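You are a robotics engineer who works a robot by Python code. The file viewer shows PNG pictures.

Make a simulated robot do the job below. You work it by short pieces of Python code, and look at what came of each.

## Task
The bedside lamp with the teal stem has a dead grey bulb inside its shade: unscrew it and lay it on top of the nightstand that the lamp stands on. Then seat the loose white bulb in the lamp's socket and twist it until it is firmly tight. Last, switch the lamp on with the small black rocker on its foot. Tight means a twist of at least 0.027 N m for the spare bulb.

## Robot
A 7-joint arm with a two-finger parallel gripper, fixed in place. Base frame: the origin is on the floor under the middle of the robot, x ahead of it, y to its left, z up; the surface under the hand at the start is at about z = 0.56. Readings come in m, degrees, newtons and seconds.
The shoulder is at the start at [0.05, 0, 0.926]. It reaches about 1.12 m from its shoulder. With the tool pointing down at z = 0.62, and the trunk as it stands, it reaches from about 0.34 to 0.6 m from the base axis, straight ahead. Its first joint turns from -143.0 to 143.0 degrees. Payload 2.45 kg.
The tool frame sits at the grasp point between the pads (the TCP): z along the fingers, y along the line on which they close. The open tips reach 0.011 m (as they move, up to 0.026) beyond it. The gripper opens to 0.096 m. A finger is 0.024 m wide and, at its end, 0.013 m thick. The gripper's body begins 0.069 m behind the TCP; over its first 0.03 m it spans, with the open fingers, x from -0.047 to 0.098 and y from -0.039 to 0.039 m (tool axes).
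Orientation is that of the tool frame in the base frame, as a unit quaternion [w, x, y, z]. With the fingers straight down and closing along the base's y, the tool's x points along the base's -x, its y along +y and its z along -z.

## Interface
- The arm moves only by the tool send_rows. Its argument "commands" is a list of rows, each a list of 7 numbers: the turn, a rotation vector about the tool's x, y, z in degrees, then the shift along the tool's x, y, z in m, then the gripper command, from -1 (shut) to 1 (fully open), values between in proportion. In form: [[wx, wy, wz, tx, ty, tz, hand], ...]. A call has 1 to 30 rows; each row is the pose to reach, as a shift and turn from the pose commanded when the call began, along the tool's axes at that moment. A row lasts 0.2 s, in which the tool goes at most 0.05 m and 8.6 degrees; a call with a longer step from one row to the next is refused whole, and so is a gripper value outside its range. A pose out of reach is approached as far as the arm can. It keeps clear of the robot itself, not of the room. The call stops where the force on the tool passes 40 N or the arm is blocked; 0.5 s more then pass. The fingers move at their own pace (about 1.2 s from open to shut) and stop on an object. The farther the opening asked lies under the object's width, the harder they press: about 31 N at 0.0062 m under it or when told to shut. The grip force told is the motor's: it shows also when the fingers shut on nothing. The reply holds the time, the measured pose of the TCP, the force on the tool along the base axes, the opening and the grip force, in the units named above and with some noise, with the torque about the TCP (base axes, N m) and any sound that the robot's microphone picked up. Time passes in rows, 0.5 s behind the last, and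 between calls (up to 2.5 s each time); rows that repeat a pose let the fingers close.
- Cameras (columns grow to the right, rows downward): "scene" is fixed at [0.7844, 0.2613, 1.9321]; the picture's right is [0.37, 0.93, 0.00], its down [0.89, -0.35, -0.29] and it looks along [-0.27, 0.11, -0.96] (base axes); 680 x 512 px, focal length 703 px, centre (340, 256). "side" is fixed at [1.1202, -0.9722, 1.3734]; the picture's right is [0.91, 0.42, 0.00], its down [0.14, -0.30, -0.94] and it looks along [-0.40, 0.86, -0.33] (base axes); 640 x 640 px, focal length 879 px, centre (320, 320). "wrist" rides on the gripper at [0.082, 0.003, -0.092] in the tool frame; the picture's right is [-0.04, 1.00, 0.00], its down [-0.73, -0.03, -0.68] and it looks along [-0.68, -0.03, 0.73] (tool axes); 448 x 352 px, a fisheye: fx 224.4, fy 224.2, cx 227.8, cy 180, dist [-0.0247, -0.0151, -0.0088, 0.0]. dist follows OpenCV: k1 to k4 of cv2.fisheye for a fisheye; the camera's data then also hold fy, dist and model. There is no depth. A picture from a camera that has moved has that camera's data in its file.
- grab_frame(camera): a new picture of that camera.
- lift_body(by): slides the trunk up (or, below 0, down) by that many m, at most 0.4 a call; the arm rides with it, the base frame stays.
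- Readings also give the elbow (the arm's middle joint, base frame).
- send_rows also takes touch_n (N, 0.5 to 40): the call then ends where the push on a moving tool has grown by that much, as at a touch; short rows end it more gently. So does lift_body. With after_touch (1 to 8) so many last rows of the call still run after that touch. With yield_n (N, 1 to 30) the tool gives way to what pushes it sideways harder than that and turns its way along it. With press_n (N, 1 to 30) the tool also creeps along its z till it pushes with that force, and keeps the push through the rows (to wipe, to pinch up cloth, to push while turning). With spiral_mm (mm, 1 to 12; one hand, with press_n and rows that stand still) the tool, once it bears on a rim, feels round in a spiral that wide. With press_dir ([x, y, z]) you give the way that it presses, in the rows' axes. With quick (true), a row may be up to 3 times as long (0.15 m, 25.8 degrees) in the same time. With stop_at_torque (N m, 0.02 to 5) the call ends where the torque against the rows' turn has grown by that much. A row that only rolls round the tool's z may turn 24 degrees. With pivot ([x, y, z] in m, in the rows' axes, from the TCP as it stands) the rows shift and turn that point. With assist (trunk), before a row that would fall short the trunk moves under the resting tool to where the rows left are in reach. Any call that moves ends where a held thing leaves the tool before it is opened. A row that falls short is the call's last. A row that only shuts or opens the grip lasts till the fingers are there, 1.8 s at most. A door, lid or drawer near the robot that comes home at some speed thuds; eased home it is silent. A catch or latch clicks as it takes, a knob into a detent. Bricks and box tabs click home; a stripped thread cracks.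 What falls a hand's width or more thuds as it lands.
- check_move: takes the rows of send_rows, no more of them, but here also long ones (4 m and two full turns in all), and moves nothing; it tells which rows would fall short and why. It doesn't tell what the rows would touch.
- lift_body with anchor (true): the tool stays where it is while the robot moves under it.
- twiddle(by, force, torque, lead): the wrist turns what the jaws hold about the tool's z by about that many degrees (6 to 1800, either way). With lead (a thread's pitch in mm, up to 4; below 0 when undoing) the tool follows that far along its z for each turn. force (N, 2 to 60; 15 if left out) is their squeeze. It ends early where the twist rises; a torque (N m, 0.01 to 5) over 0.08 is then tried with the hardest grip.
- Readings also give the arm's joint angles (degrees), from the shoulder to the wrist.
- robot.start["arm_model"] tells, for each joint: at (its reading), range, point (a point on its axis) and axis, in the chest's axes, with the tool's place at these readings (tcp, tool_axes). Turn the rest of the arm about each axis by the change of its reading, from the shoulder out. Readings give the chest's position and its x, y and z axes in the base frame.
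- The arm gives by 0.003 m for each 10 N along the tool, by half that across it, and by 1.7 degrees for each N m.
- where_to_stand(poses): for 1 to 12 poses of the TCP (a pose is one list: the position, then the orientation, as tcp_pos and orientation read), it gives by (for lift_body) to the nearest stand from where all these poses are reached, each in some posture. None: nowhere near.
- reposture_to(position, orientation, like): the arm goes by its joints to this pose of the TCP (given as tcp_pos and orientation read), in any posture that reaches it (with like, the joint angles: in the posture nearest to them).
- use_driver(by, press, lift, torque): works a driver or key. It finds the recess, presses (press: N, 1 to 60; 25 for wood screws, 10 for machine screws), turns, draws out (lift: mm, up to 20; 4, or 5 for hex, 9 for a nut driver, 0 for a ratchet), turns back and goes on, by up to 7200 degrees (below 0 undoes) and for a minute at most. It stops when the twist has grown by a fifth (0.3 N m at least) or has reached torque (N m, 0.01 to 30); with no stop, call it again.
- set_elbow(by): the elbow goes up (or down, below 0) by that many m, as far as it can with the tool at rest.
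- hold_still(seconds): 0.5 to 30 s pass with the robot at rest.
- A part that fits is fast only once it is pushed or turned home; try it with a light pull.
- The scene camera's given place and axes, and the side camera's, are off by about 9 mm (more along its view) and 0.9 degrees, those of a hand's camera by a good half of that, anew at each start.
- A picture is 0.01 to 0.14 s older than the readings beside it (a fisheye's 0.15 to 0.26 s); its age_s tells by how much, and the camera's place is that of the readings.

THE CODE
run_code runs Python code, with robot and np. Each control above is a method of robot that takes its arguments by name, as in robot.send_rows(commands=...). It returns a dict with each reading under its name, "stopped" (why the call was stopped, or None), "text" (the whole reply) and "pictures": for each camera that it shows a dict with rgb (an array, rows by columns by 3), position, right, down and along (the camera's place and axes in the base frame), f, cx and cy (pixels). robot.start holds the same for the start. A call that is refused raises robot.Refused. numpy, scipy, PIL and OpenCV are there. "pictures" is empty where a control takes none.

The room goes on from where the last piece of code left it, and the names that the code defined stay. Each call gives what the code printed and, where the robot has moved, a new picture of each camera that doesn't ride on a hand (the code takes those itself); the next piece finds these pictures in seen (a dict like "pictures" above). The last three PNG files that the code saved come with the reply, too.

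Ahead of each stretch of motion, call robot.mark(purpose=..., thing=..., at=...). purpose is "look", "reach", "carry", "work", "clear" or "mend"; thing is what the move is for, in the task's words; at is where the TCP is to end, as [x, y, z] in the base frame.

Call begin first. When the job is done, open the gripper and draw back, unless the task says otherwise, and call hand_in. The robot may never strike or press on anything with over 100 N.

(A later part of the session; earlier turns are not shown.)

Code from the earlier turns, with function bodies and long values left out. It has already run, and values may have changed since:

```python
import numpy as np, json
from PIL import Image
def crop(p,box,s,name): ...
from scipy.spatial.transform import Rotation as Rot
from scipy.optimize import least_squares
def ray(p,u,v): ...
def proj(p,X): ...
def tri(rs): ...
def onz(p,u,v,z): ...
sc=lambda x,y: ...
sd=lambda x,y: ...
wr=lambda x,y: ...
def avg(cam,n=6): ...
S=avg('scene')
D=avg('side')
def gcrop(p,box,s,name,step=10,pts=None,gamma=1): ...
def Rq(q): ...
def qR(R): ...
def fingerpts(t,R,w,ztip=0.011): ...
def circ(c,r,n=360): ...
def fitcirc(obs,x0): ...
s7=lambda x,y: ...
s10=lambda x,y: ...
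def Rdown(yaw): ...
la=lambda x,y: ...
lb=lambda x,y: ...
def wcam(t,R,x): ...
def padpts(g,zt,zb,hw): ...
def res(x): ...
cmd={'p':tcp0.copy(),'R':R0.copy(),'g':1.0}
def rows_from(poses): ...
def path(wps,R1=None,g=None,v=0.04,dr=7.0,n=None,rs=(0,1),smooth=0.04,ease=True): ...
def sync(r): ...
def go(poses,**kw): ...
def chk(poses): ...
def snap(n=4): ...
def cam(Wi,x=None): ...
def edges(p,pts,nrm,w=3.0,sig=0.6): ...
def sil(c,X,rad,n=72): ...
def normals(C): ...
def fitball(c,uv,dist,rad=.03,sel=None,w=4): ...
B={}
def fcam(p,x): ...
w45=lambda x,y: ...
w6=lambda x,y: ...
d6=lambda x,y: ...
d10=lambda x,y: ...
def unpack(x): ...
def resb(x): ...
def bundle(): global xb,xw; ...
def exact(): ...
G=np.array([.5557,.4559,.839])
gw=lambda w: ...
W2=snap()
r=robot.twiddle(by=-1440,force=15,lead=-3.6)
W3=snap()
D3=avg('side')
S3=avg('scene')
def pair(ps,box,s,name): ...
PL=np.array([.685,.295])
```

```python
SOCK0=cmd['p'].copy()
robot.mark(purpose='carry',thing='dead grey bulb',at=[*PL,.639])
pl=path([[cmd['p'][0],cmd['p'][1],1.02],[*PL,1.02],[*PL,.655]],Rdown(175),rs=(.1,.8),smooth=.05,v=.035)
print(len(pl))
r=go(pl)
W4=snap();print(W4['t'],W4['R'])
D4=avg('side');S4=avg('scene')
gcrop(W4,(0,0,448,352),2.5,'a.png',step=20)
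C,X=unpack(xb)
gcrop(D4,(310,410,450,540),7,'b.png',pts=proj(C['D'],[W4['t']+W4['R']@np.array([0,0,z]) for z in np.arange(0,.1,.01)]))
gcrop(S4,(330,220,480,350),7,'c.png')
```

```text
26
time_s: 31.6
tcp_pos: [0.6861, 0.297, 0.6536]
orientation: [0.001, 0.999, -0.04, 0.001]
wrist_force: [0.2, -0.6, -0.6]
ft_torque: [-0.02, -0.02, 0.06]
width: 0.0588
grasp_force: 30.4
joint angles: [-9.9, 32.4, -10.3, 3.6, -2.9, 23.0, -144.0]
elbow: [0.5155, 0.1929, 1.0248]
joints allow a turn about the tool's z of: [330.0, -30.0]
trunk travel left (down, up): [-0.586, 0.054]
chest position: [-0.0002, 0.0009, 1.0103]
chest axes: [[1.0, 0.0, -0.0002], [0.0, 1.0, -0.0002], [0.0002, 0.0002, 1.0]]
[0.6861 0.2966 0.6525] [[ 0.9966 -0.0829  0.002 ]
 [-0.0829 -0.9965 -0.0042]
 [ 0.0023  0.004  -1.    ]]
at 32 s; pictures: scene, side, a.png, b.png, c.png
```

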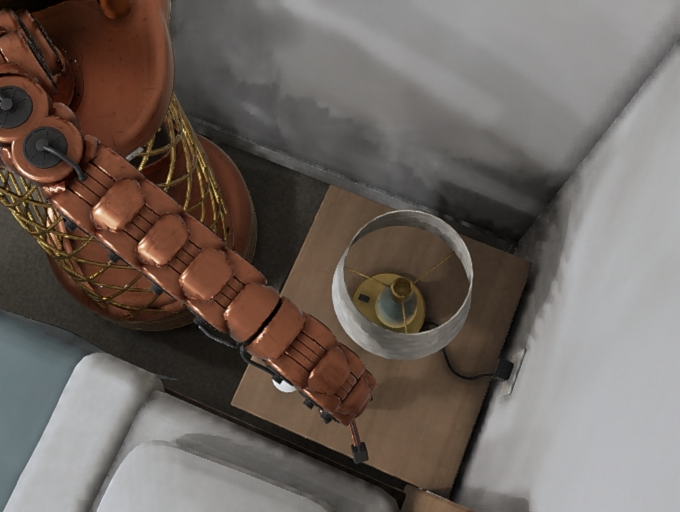

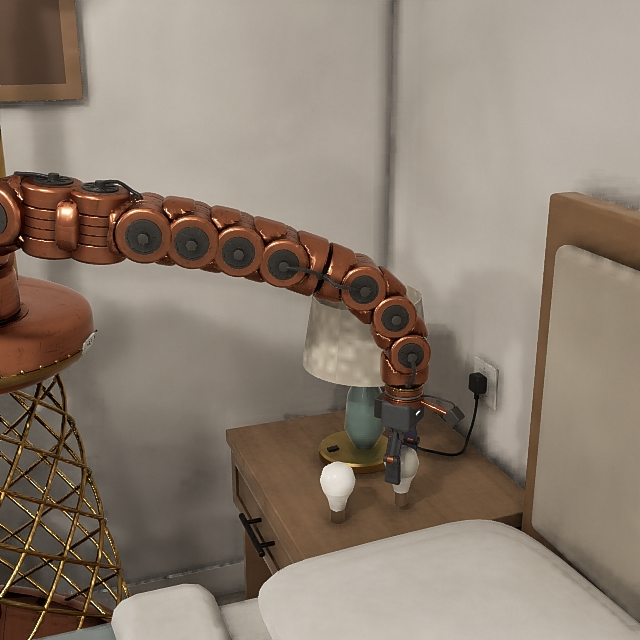

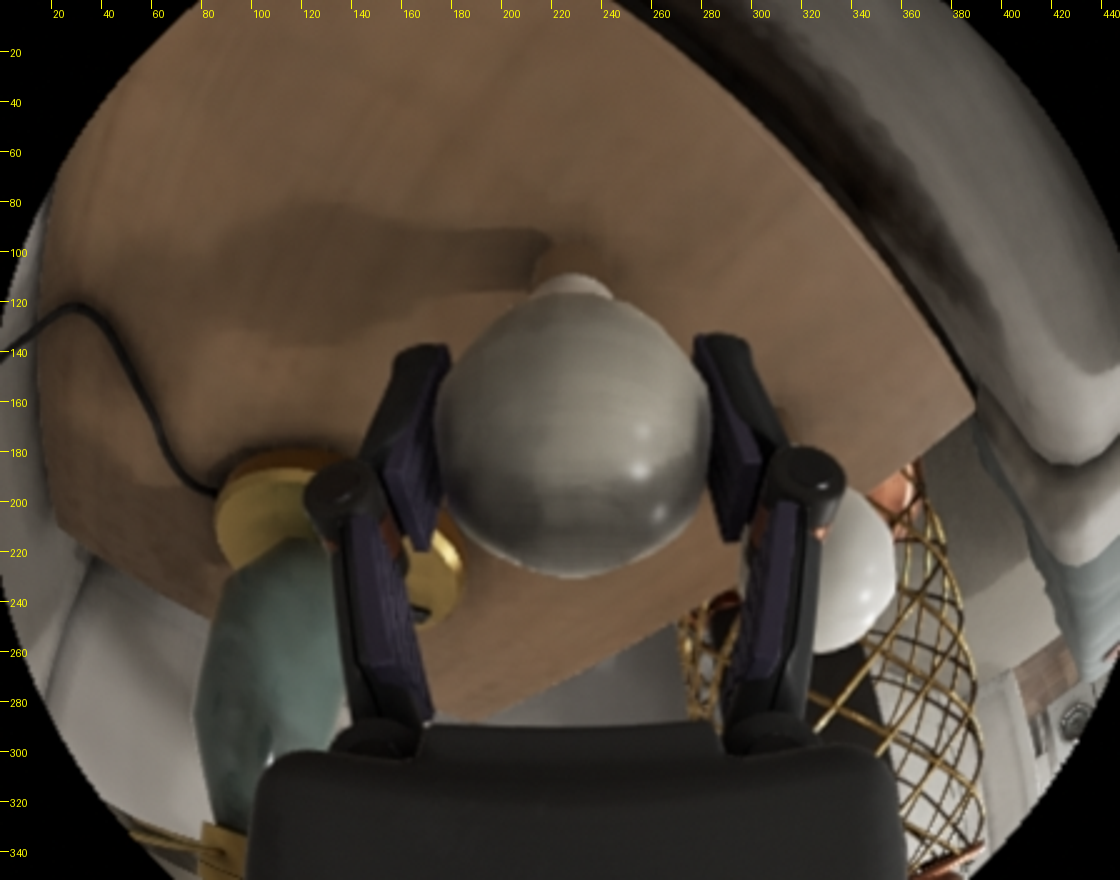

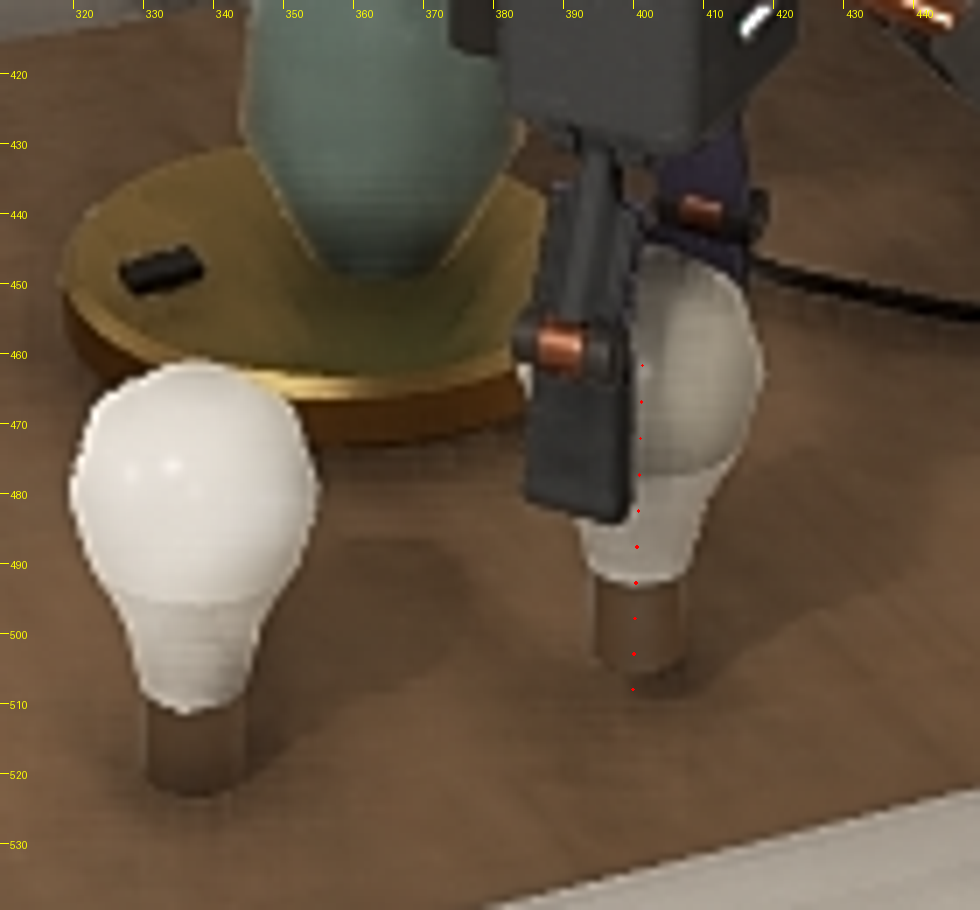

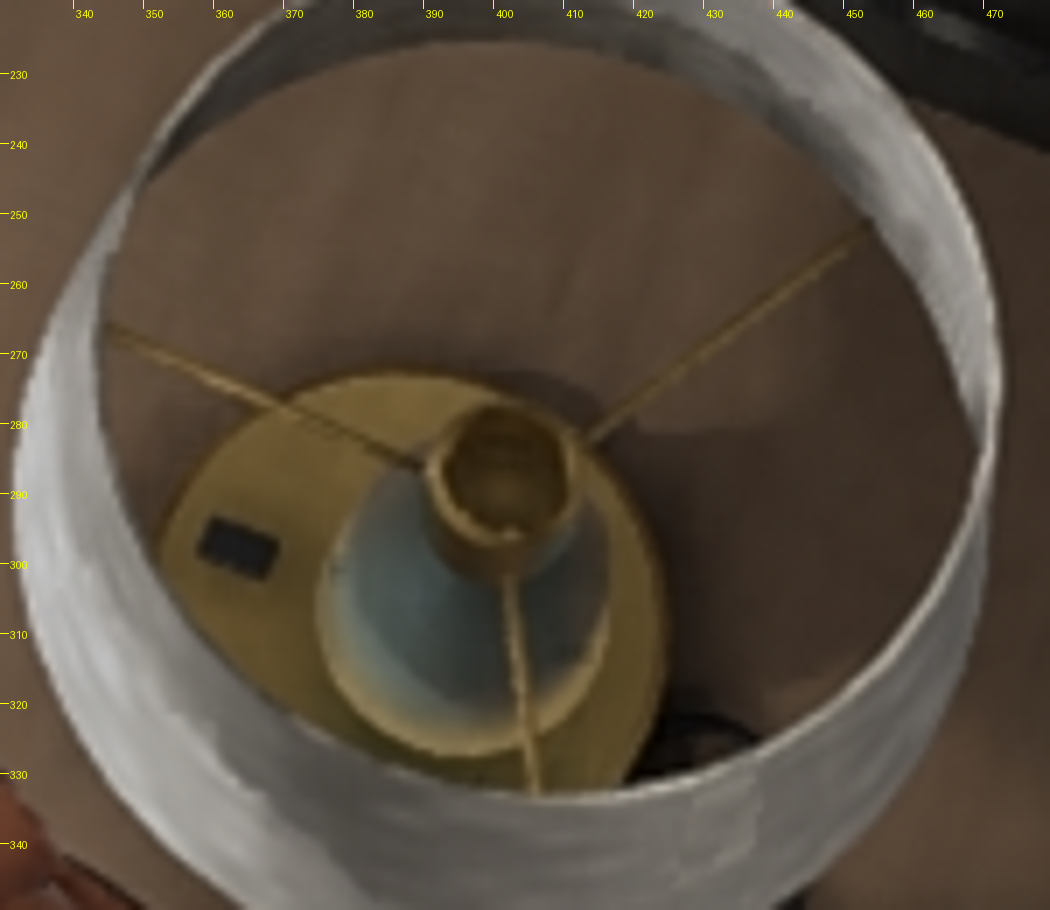

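```python
def resync(r,w):
    cmd['p']=(np.array(r['tcp_pos'])+w['t'])/2;cmd['R']=Rot.from_matrix([Rq(r['orientation']),w['R']]).mean().as_matrix()
resync(r,W4)
p=cmd['p'].copy()
zs=[.649,.6455,.643,.6415,.640,.6385,.637,.6355,.634,.6325]
r=go([([p[0],p[1],z],Rdown(175),-1) for z in zs],touch_n=2.5)
D5=avg('side');gcrop(D5,(310,410,450,540),7,'b.png')
```

```text
time_s: 33.9
tcp_pos: [0.6862, 0.2965, 0.6393]
orientation: [-0.004, 0.999, -0.045, -0.001]
wrist_force: [0.3, 0.9, 0.3]
ft_torque: [0.01, 0.03, -0.02]
width: 0.0588
grasp_force: 30.0
joint angles: [-9.9, 33.2, -10.2, 3.0, -3.0, 23.0, -143.9]
elbow: [0.5153, 0.1907, 1.0107]
joints allow a turn about the tool's z of: [330.0, -30.0]
trunk travel left (down, up): [-0.586, 0.054]
chest position: [-0.0004, 0.0009, 1.0103]
chest axes: [[1.0, 0.0, 0.0], [0.0, 1.0, -0.0002], [0.0, 0.0002, 1.0]]
stopped in row 9: the force on the tool changed by as much as was asked; the commanded pose now lies on the row's line, as far along as the tool got
at 34 s; pictures: scene, side, b.png
```

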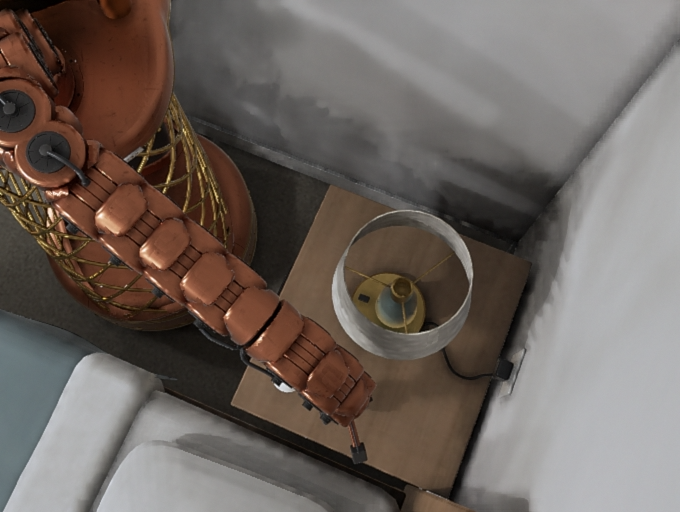

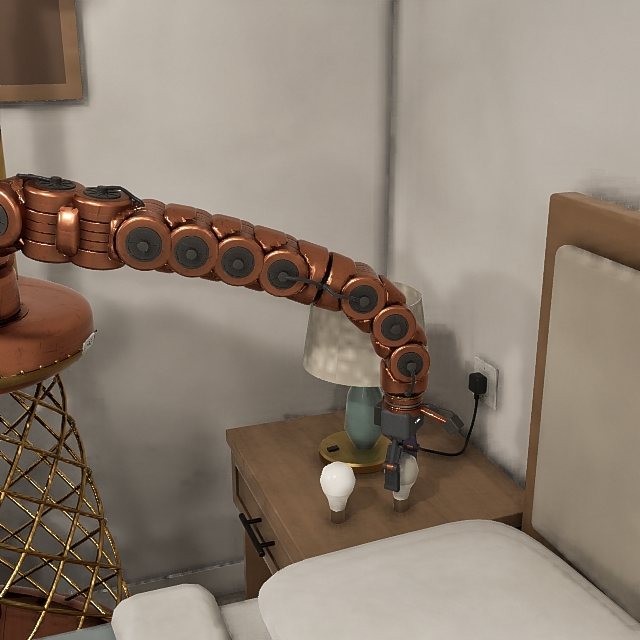

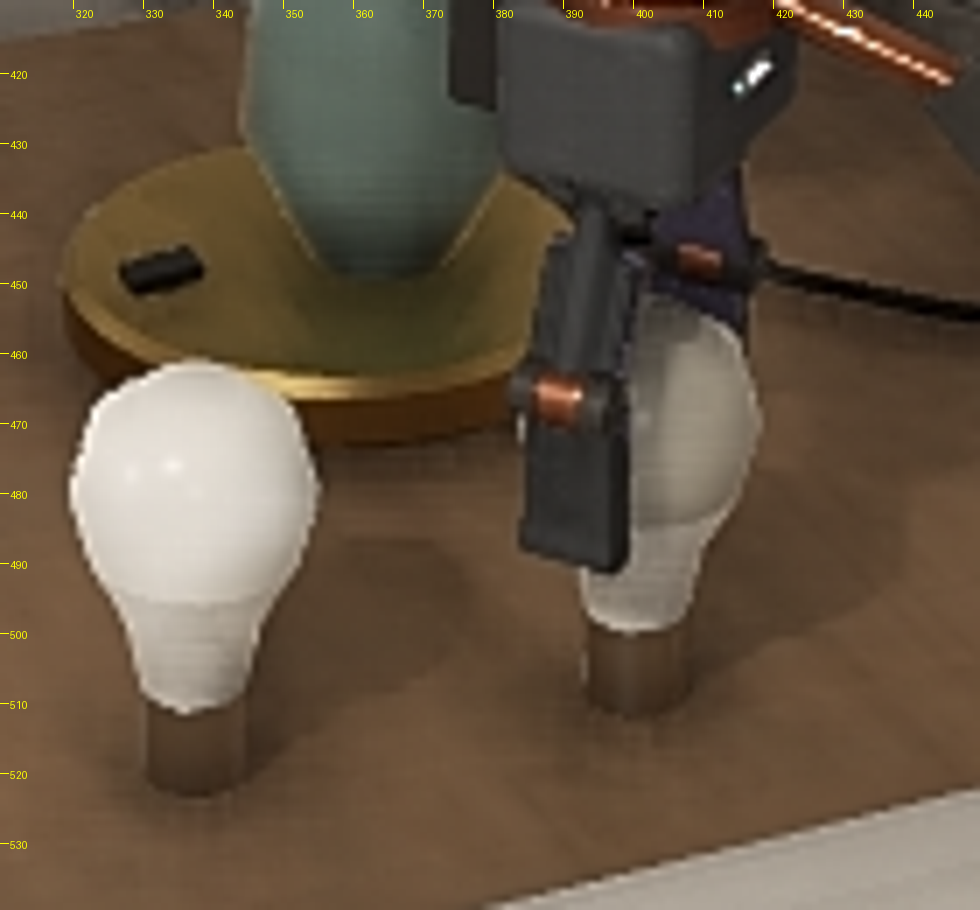

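```python
resync(r,snap(1));p=cmd['p'].copy()
robot.mark(purpose='clear',thing='dead grey bulb',at=[p[0],p[1],.72])
r=go([(p,cmd['R'],gw(.080))])
WB=np.array([.6002,.2202,.639])
robot.mark(purpose='reach',thing='loose white bulb',at=list(WB))
r=go(path([[p[0],p[1],.728],[WB[0],WB[1],.728],[WB[0],WB[1],.697]],Rdown(175),smooth=.025,v=.03))
W5=snap();resync(r,W5)
B['wW5']=fitball(cam(W5),proj(cam(W5),WB)[0],np.linalg.norm(WB-W5['position'])-.003,w=5,sel=np.r_[0:48,60:72])
print(B['wW5'][:4],W5['R'].T@(B['wW5'][0]-W5['t']),W5['t'])
gcrop(W5,(0,0,448,352),2.5,'a.png',step=20,pts=B['wW5'][4])
```

```text
time_s: 34.6
tcp_pos: [0.6862, 0.2967, 0.6392]
orientation: [-0.004, 0.999, -0.045, -0.001]
wrist_force: [-1.2, 0.6, 0.1]
mean force: [-0.06, -0.09, -0.04]
ft_torque: [0.02, 0.04, 0.0]
width: 0.08
grasp_force: 0.0
joint angles: [-9.9, 33.2, -10.1, 3.0, -3.0, 23.0, -143.9]
elbow: [0.5153, 0.1907, 1.0107]
joints allow a turn about the tool's z of: [330.0, -30.0]
trunk travel left (down, up): [-0.586, 0.054]
chest position: [-0.0003, 0.0009, 1.0103]
chest axes: [[1.0, 0.0, -0.0001], [0.0, 1.0, -0.0002], [0.0001, 0.0002, 1.0]]
time_s: 37.1
tcp_pos: [0.6001, 0.2191, 0.6962]
orientation: [0.002, 0.999, -0.043, 0.0]
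wrist_force: [-0.3, -0.9, 0.1]
ft_torque: [0.01, 0.05, 0.04]
width: 0.08
grasp_force: 0.1
joint angles: [-5.6, 23.1, -14.3, 17.2, 14.8, 13.5, -153.8]
elbow: [0.4737, 0.1725, 1.1407]
joints allow a turn about the tool's z of: [320.0, -30.0]
trunk travel left (down, up): [-0.586, 0.054]
chest position: [-0.0004, 0.0009, 1.0104]
chest axes: [[1.0, 0.0, 0.0], [0.0, 1.0, -0.0002], [0.0, 0.0002, 1.0]]
(array([0.5999, 0.2177, 0.6375]), array([228.6816, 122.9856]), np.float64(0.1679034760091119), np.float64(0.28491225205202503)) [0.0005 0.0004 0.0588] [0.5994 0.2184 0.6963]
at 37 s; pictures: scene, side, a.png
```

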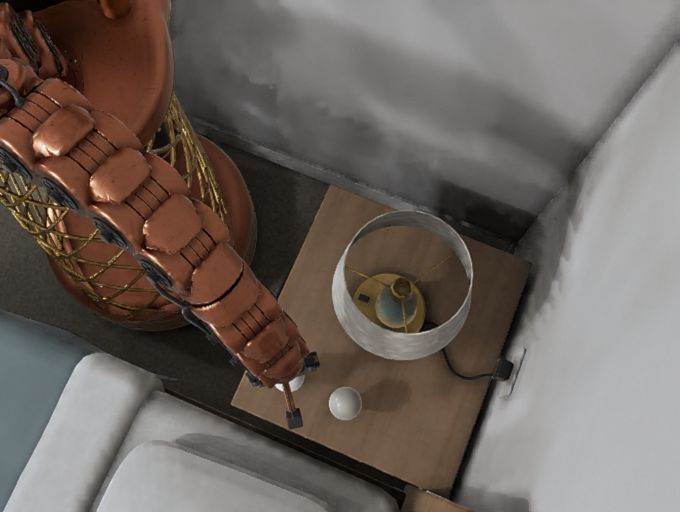

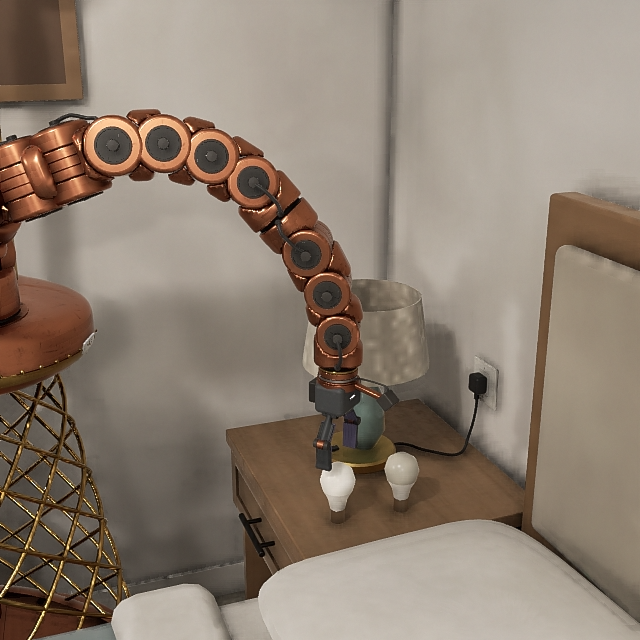

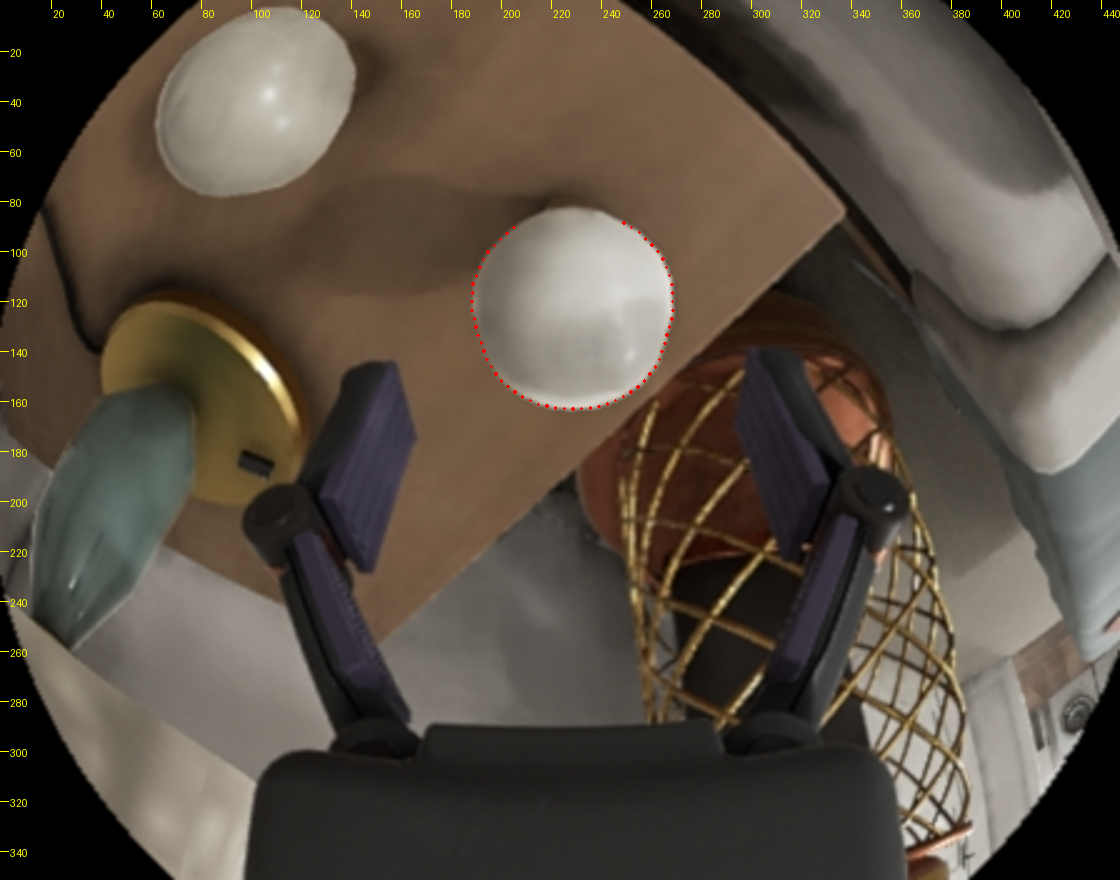

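```python
tgt=cmd['p']+W5['R']@np.array([.0005,.0004,.0575])
r=go(path([tgt],Rdown(175),g=gw(.072),v=.022))
W6=snap(6);resync(r,W6)
B['wW6']=fitball(cam(W6),(229,174),.121,w=5,sel=np.r_[6:31,40:46,62:68])
print(B['wW6'][:4],W6['R'].T@(B['wW6'][0]-W6['t']),W6['t'])
gcrop(W6,(0,0,448,352),2.5,'a.png',step=20,pts=B['wW6'][4])
gcrop(W5,(80,165,125,205),20,'b.png',step=5,gamma=.6)
u,v=proj(cam(W6),X['rock'])[0].astype(int)
gcrop(W6,(u-22,v-20,u+23,v+20),20,'c.png',step=5,gamma=.6)
```

```text
time_s: 38.3
tcp_pos: [0.6012, 0.2194, 0.6401]
orientation: [0.0, 0.999, -0.042, 0.001]
wrist_force: [0.1, -0.1, -0.1]
ft_torque: [-0.01, -0.02, -0.01]
width: 0.0721
grasp_force: 0.2
joint angles: [-3.9, 25.8, -14.8, 16.1, 10.4, 12.4, -150.6]
elbow: [0.4866, 0.168, 1.0877]
joints allow a turn about the tool's z of: [340.0, -40.0]
trunk travel left (down, up): [-0.586, 0.054]
chest position: [-0.0004, 0.0009, 1.0104]
chest axes: [[1.0, 0.0, 0.0], [0.0, 1.0, -0.0002], [0.0, 0.0002, 1.0]]
(array([0.5998, 0.2191, 0.6369]), array([228.3515, 172.9601]), np.float64(0.12229758349411797), np.float64(0.608877316669405)) [-0.0007 -0.0003  0.0031] [0.6005 0.2188 0.64  ]
at 38 s; pictures: scene, side, a.png, b.png, c.png
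```

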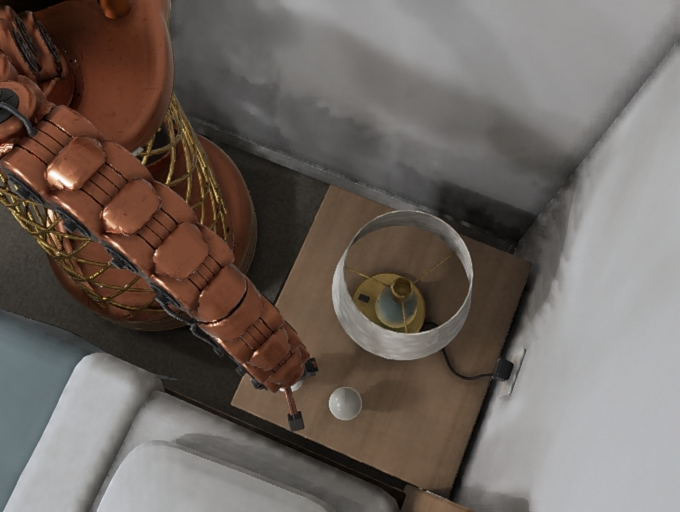

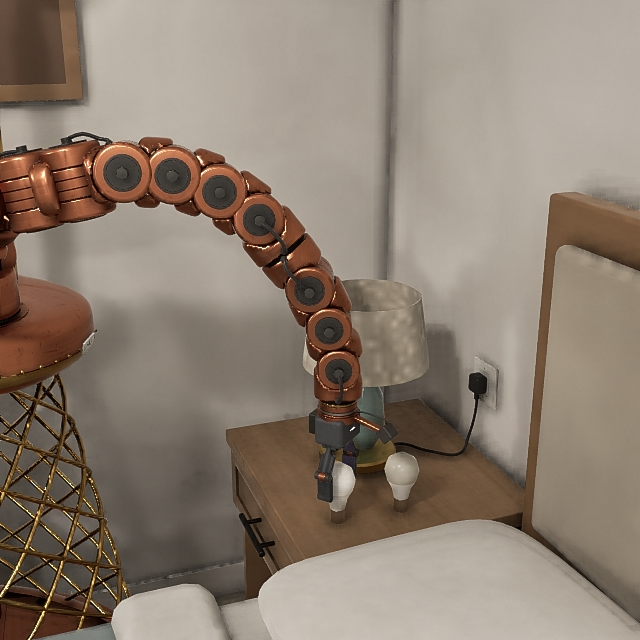

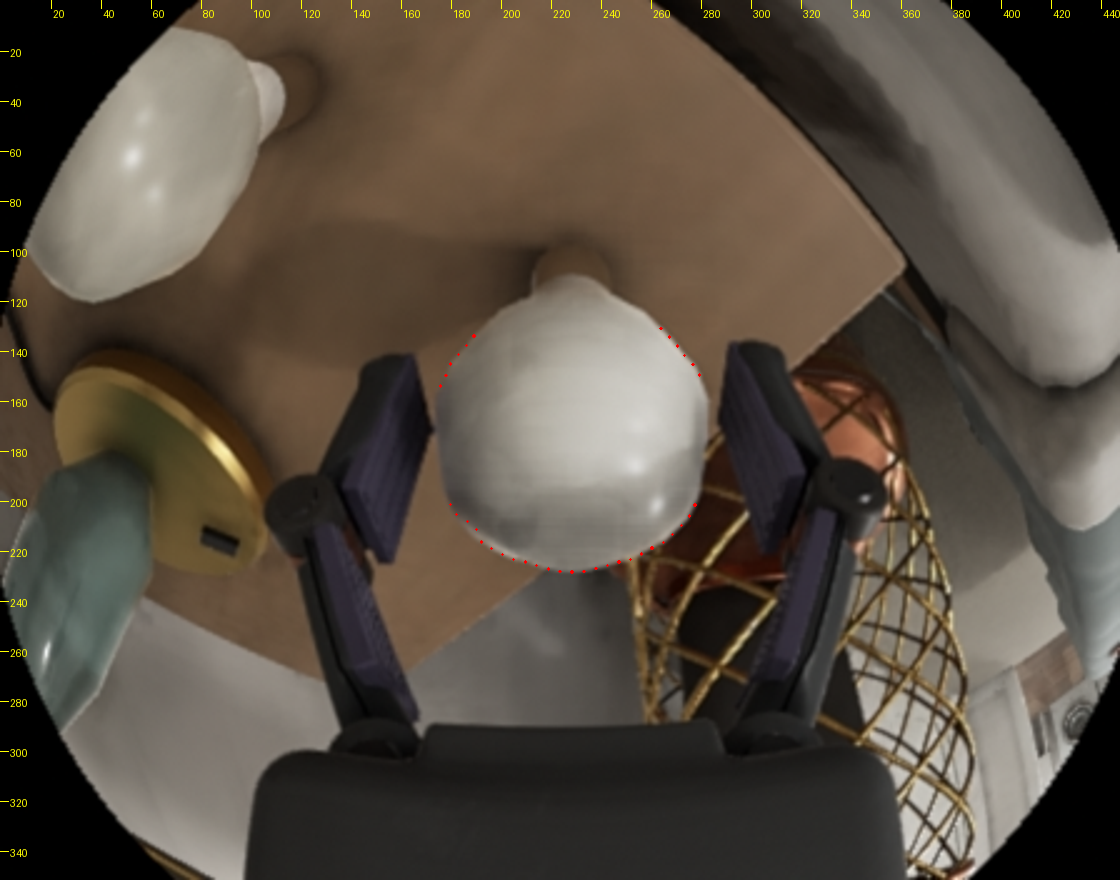

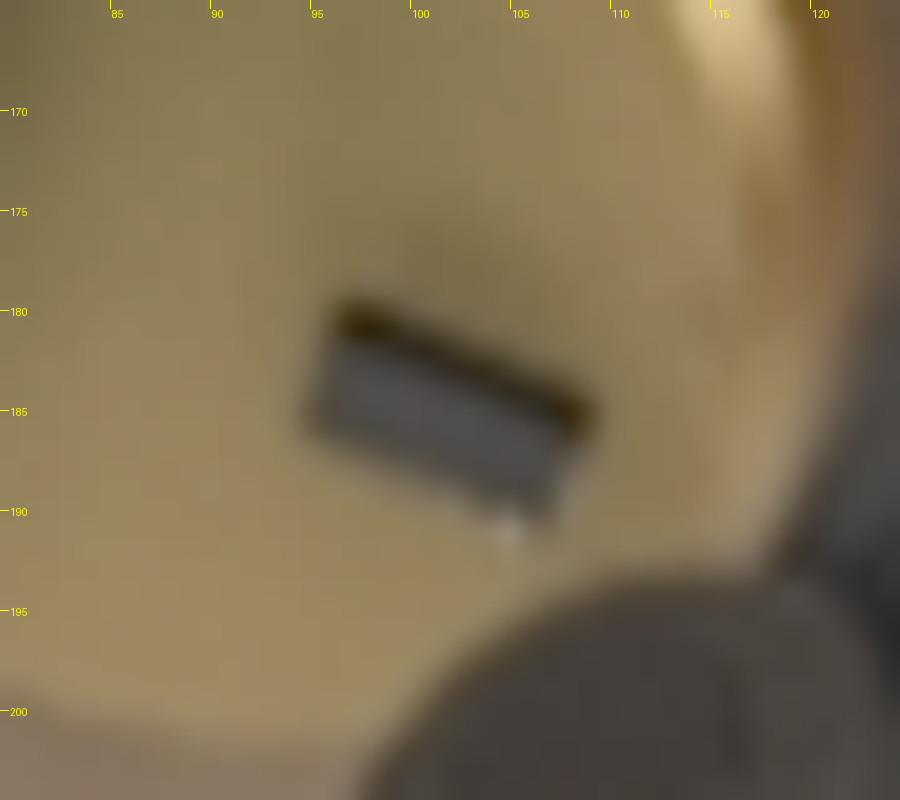

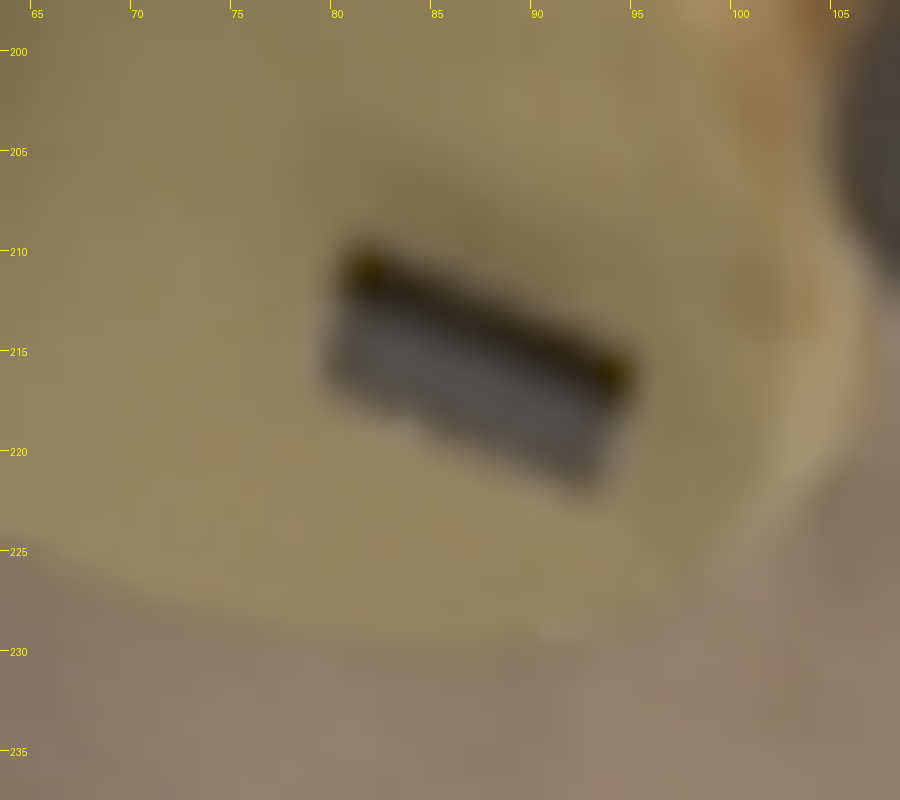

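```python
p=cmd['p'].copy()
r=go([(p,cmd['R'],gw(.055))])
assert 0.056<r['width']<0.062 and r['grasp_force']>8
SK=np.array([.5557,.4555])
robot.mark(purpose='carry',thing='loose white bulb',at=[*SK,.844])
pl=path([[p[0],p[1],.72],[p[0]-.008,p[1]+.04,1.02],[*SK,1.02],[*SK,.885]],Rdown(175),smooth=.05,v=.035)
print(len(pl));t=robot.check_move(commands=rows_from(pl))['text'];print(t)
assert 'every row' in t
r=go(pl)
W7=snap(6);resync(r,W7)
B['wW7']=fitball(cam(W7),(229,174),.121,w=5,sel=np.r_[6:31,40:46,62:68])
print(B['wW7'][:4],W7['R'].T@(B['wW7'][0]-W7['t']),W7['t'])
gcrop(W7,(0,0,448,352),2.5,'a.png',step=20)
pair([W2,W3,W7],(195,60,265,135),6,'b.png')
gcrop(W7,(195,60,265,135),13,'c.png',step=5,gamma=.7)
```

```text
time_s: 39.1
tcp_pos: [0.6011, 0.2189, 0.6401]
orientation: [-0.001, 0.999, -0.042, 0.001]
wrist_force: [0.6, -0.6, 0.3]
mean force: [0.21, 0.21, 0.29]
ft_torque: [0.04, 0.0, -0.02]
width: 0.0587
grasp_force: 14.8
joint angles: [-3.9, 25.7, -14.8, 16.1, 10.5, 12.4, -150.7]
elbow: [0.4882, 0.1658, 1.0902]
joints allow a turn about the tool's z of: [340.0, -40.0]
trunk travel left (down, up): [-0.586, 0.054]
chest position: [-0.0004, 0.0009, 1.0103]
chest axes: [[1.0, 0.0, 0.0], [0.0, 1.0, -0.0002], [0.0, 0.0002, 1.0]]
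25
every row is in reach
time_s: 44.6
tcp_pos: [0.5549, 0.4554, 0.8828]
orientation: [0.0, 0.999, -0.042, 0.001]
wrist_force: [0.6, 0.4, -0.9]
ft_torque: [0.04, -0.02, 0.0]
width: 0.0587
grasp_force: 14.1
joint angles: [-16.3, 22.8, -17.8, 6.4, 12.5, 27.5, -126.9]
elbow: [0.41, 0.2918, 1.2138]
joints allow a turn about the tool's z of: [320.0, -50.0]
trunk travel left (down, up): [-0.586, 0.054]
chest position: [-0.0004, 0.001, 1.0107]
chest axes: [[1.0, -0.0001, 0.0], [0.0001, 1.0, -0.0002], [0.0, 0.0002, 1.0]]
(array([0.554 , 0.4555, 0.8797]), array([228.6456, 172.2073]), np.float64(0.12194335047033854), np.float64(0.701239873903973)) [-0.0002 -0.0001  0.0031] [0.5542 0.4554 0.8828]
at 45 s; pictures: scene, side, a.png, b.png, c.png
```

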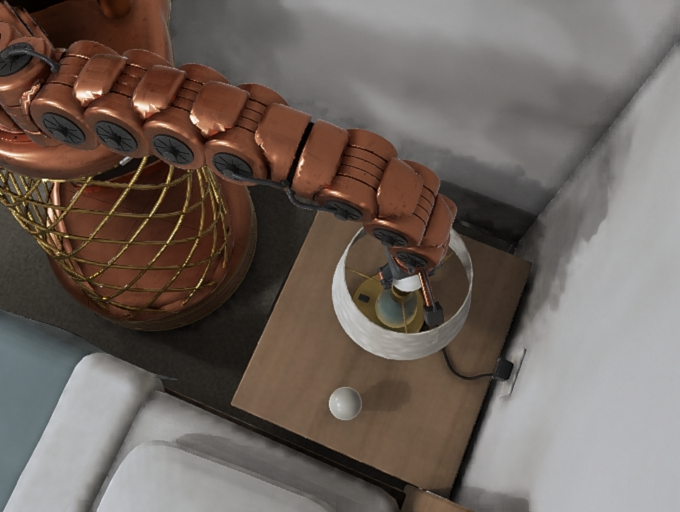

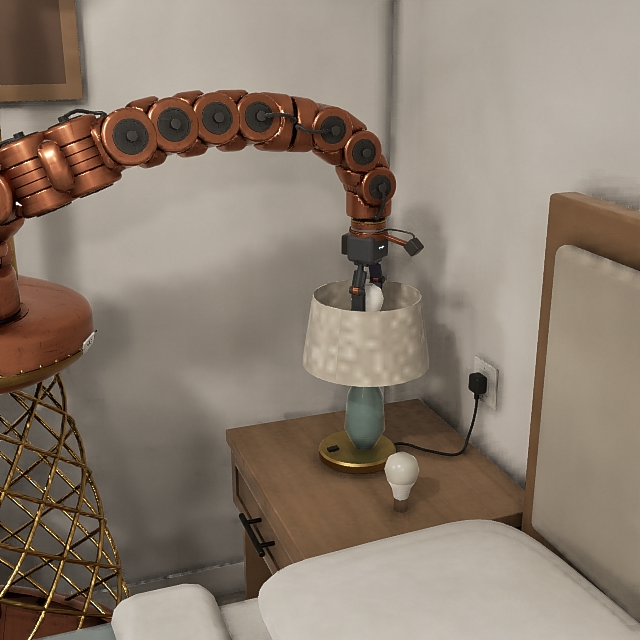

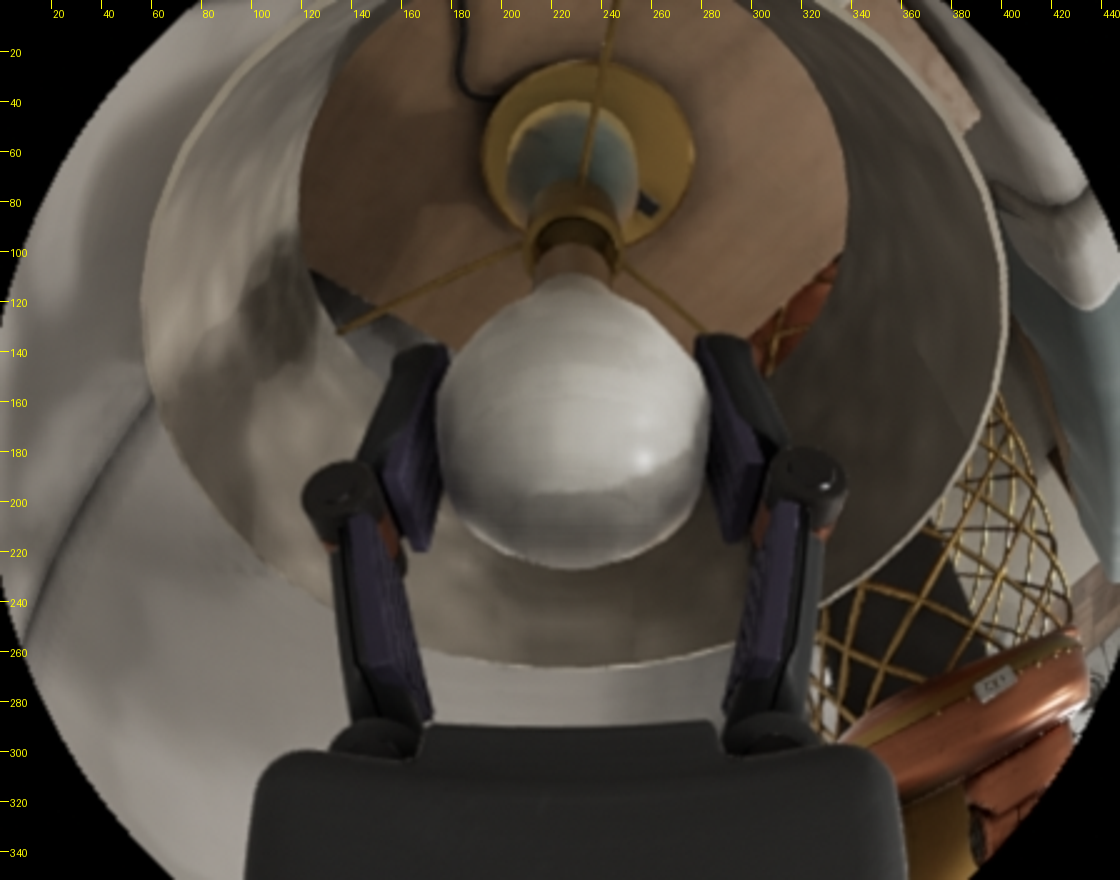

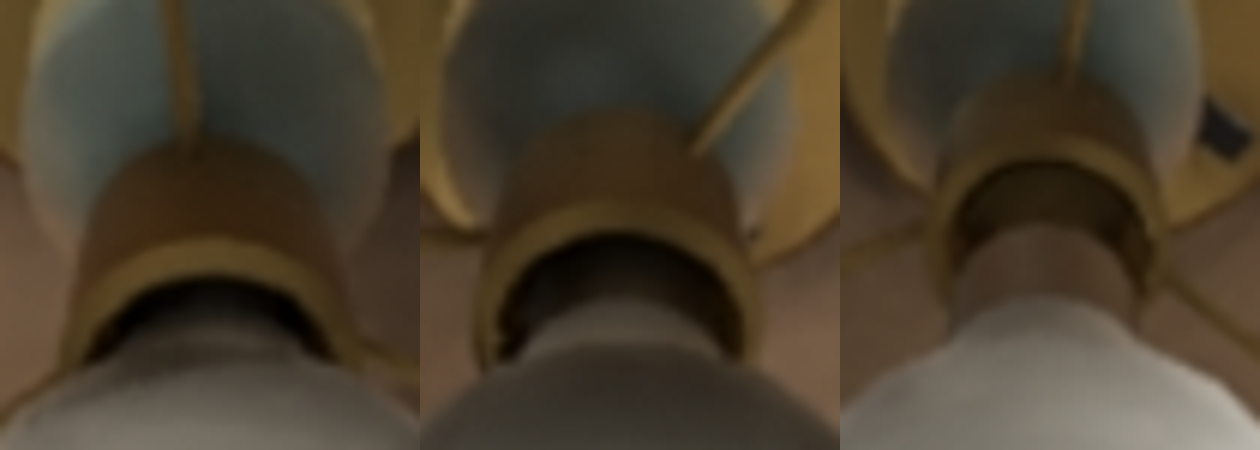

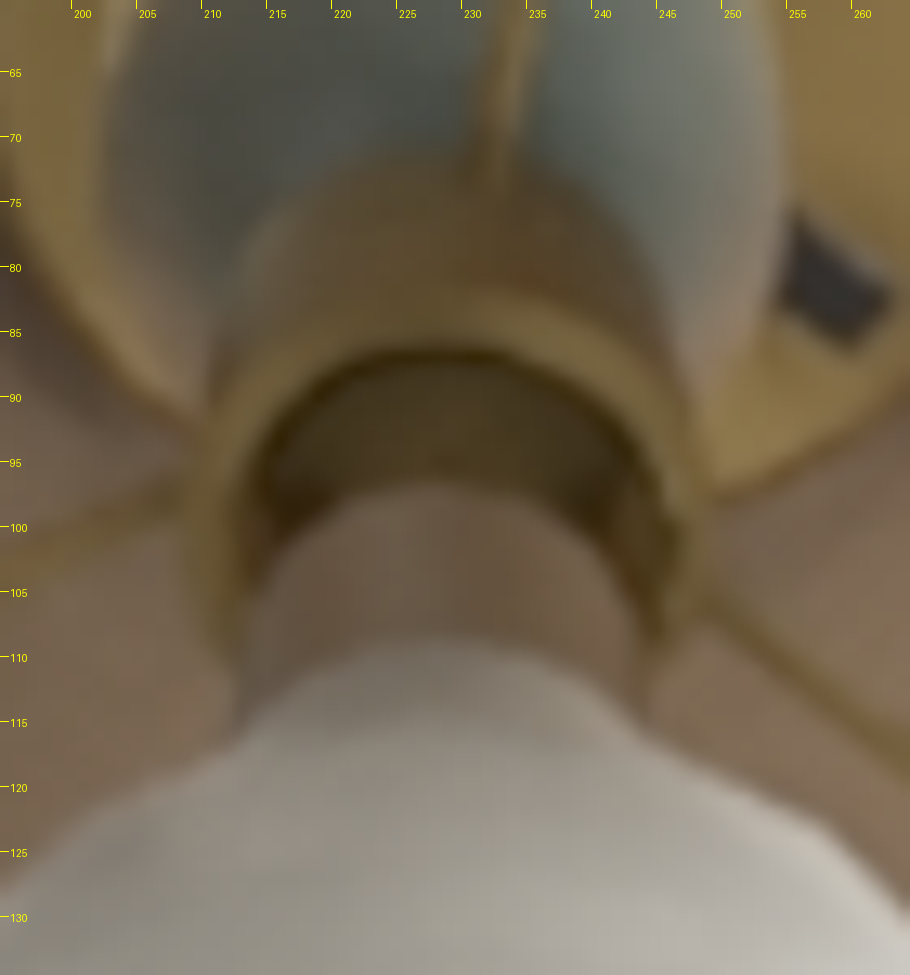

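```python
pp=lambda i,x,y:(195+(x-420*i)/6-.5,60+y/6-.5)
c13=lambda x,y:(195+x/13-.5,60+y/13-.5)
ob=[(cam(W2),[pp(0,*q) for q in [(85,355),(120,311),(165,284),(215,276),(265,287),(305,318),(335,355)]]),
(cam(W3),[pp(1,*q) for q in [(498,325),(520,280),(565,243),(620,231),(675,245),(720,282),(742,330)]]),
(cam(W7),[c13(*q) for q in [(236,530),(258,445),(330,372),(440,345),(550,368),(635,435),(672,530)]])]
def f(x):
    o=[]
    for c,pts in ob:
        for q in pts:o.append((np.linalg.norm(onz(c,*q,x[2])[:2]-x[:2])-x[3])*1000)
    return o
rr=least_squares(f,[.555,.455,.785,.015]);print(rr.x,rr.fun.round(1))
sk=rr.x
c=cam(W7)
for z in (sk[2]-.002,sk[2],sk[2]+.002):
    Q=np.array([onz(c,*q,z)[:2] for q in ob[2][1]])
    print(z,least_squares(lambda x:np.linalg.norm(Q-x[:2],axis=1)-x[2],[.555,.455,.015]).x)
zc=W7['t'][2]-.0805
Q=np.array([onz(c,*c13(*q),zc)[:2] for q in [(262,585),(310,525),(370,490),(440,480),(520,492),(580,530),(625,590)]])
print('cap',least_squares(lambda x:np.linalg.norm(Q-x[:2],axis=1)-.013,[.555,.455]).x,W7['t'],cmd['p'])
print('scene',onz(C['S'],330+505/7-.5,220+467/7-.5,sk[2]))
```

```text
[0.5558 0.4545 0.7847 0.0154] [-0.7 -1.  -0.5 -0.   0.3  0.2  1.2 -0.2 -0.2  0.4  0.8  0.7  0.6  0.9
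 -1.1 -0.6 -0.2 -0.4 -0.3 -0.   0.2]
0.7827238900711806 [0.5551 0.4542 0.0151]
0.7847238900711806 [0.5559 0.4541 0.015 ]
0.7867238900711806 [0.5567 0.454  0.0148]
cap [0.5546 0.455 ] [0.5542 0.4554 0.8828] [0.5545 0.4554 0.8828]
scene [0.5545 0.4552 0.7847]
at 45 s; pictures: none, as the robot has not moved
```

```python
p=cmd['p']+np.array([.001,-.0008,0])
zs=[.878,.873,.869,.865,.861,.857,.853,.850,.848,.846,.8445,.843,.8415,.840,.8385,.837]
r=go([([p[0],p[1],z],Rdown(175),cmd['g']) for z in zs],touch_n=3)
W8=snap(6);resync(r,W8)
B['wW8']=fitball(cam(W8),(229,174),.121,w=5,sel=np.r_[6:31,40:46,62:68])
print(B['wW8'][:4],W8['R'].T@(B['wW8'][0]-W8['t']),W8['t'])
pair([W2,W3,W8],(195,60,265,135),6,'b.png')
```

```text
time_s: 46.3
tcp_pos: [0.5582, 0.4562, 0.8642]
orientation: [-0.001, 0.999, -0.042, 0.002]
wrist_force: [-0.1, 0.7, 0.9]
ft_torque: [0.01, -0.06, 0.02]
width: 0.0587
grasp_force: 14.7
joint angles: [-15.9, 23.3, -18.1, 6.6, 11.9, 26.8, -126.7]
elbow: [0.4107, 0.2912, 1.1993]
joints allow a turn about the tool's z of: [320.0, -50.0]
trunk travel left (down, up): [-0.587, 0.053]
chest position: [-0.0004, 0.001, 1.0107]
chest axes: [[1.0, 0.0, 0.0], [0.0, 1.0, -0.0003], [0.0, 0.0003, 1.0]]
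stopped in row 6: the force on the tool changed by as much as was asked; the commanded pose now lies on the row's line, as far along as the tool got
(array([0.5563, 0.4554, 0.8618]), array([228.4306, 172.3299]), np.float64(0.12183763829997972), np.float64(0.7176316460922317)) [-0.0001 -0.0002  0.003 ] [0.5564 0.4552 0.8647]
at 46 s; pictures: scene, side, b.png
```

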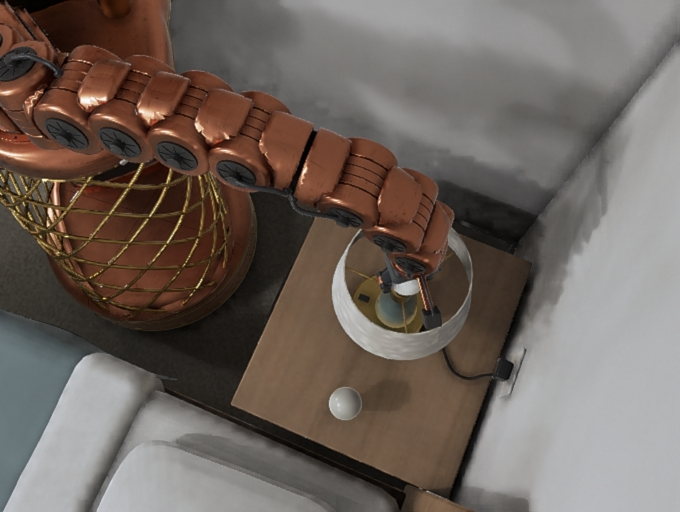

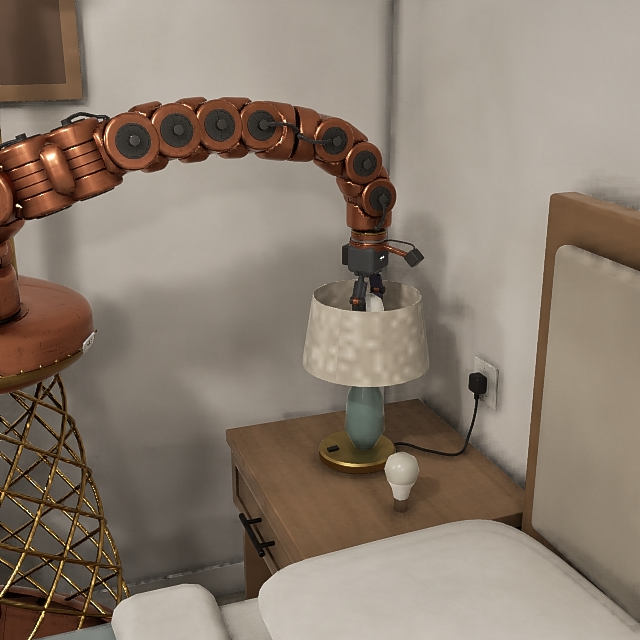

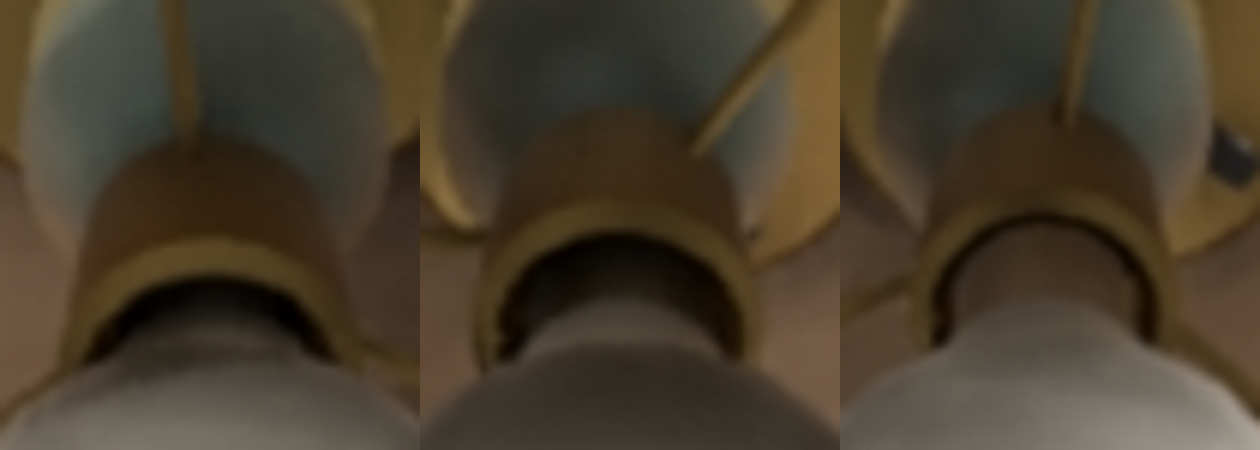

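```python
gcrop(W8,(200,85,260,130),18,'c.png',step=5,gamma=.55)
```

```text
at 46 s; pictures: c.png
```

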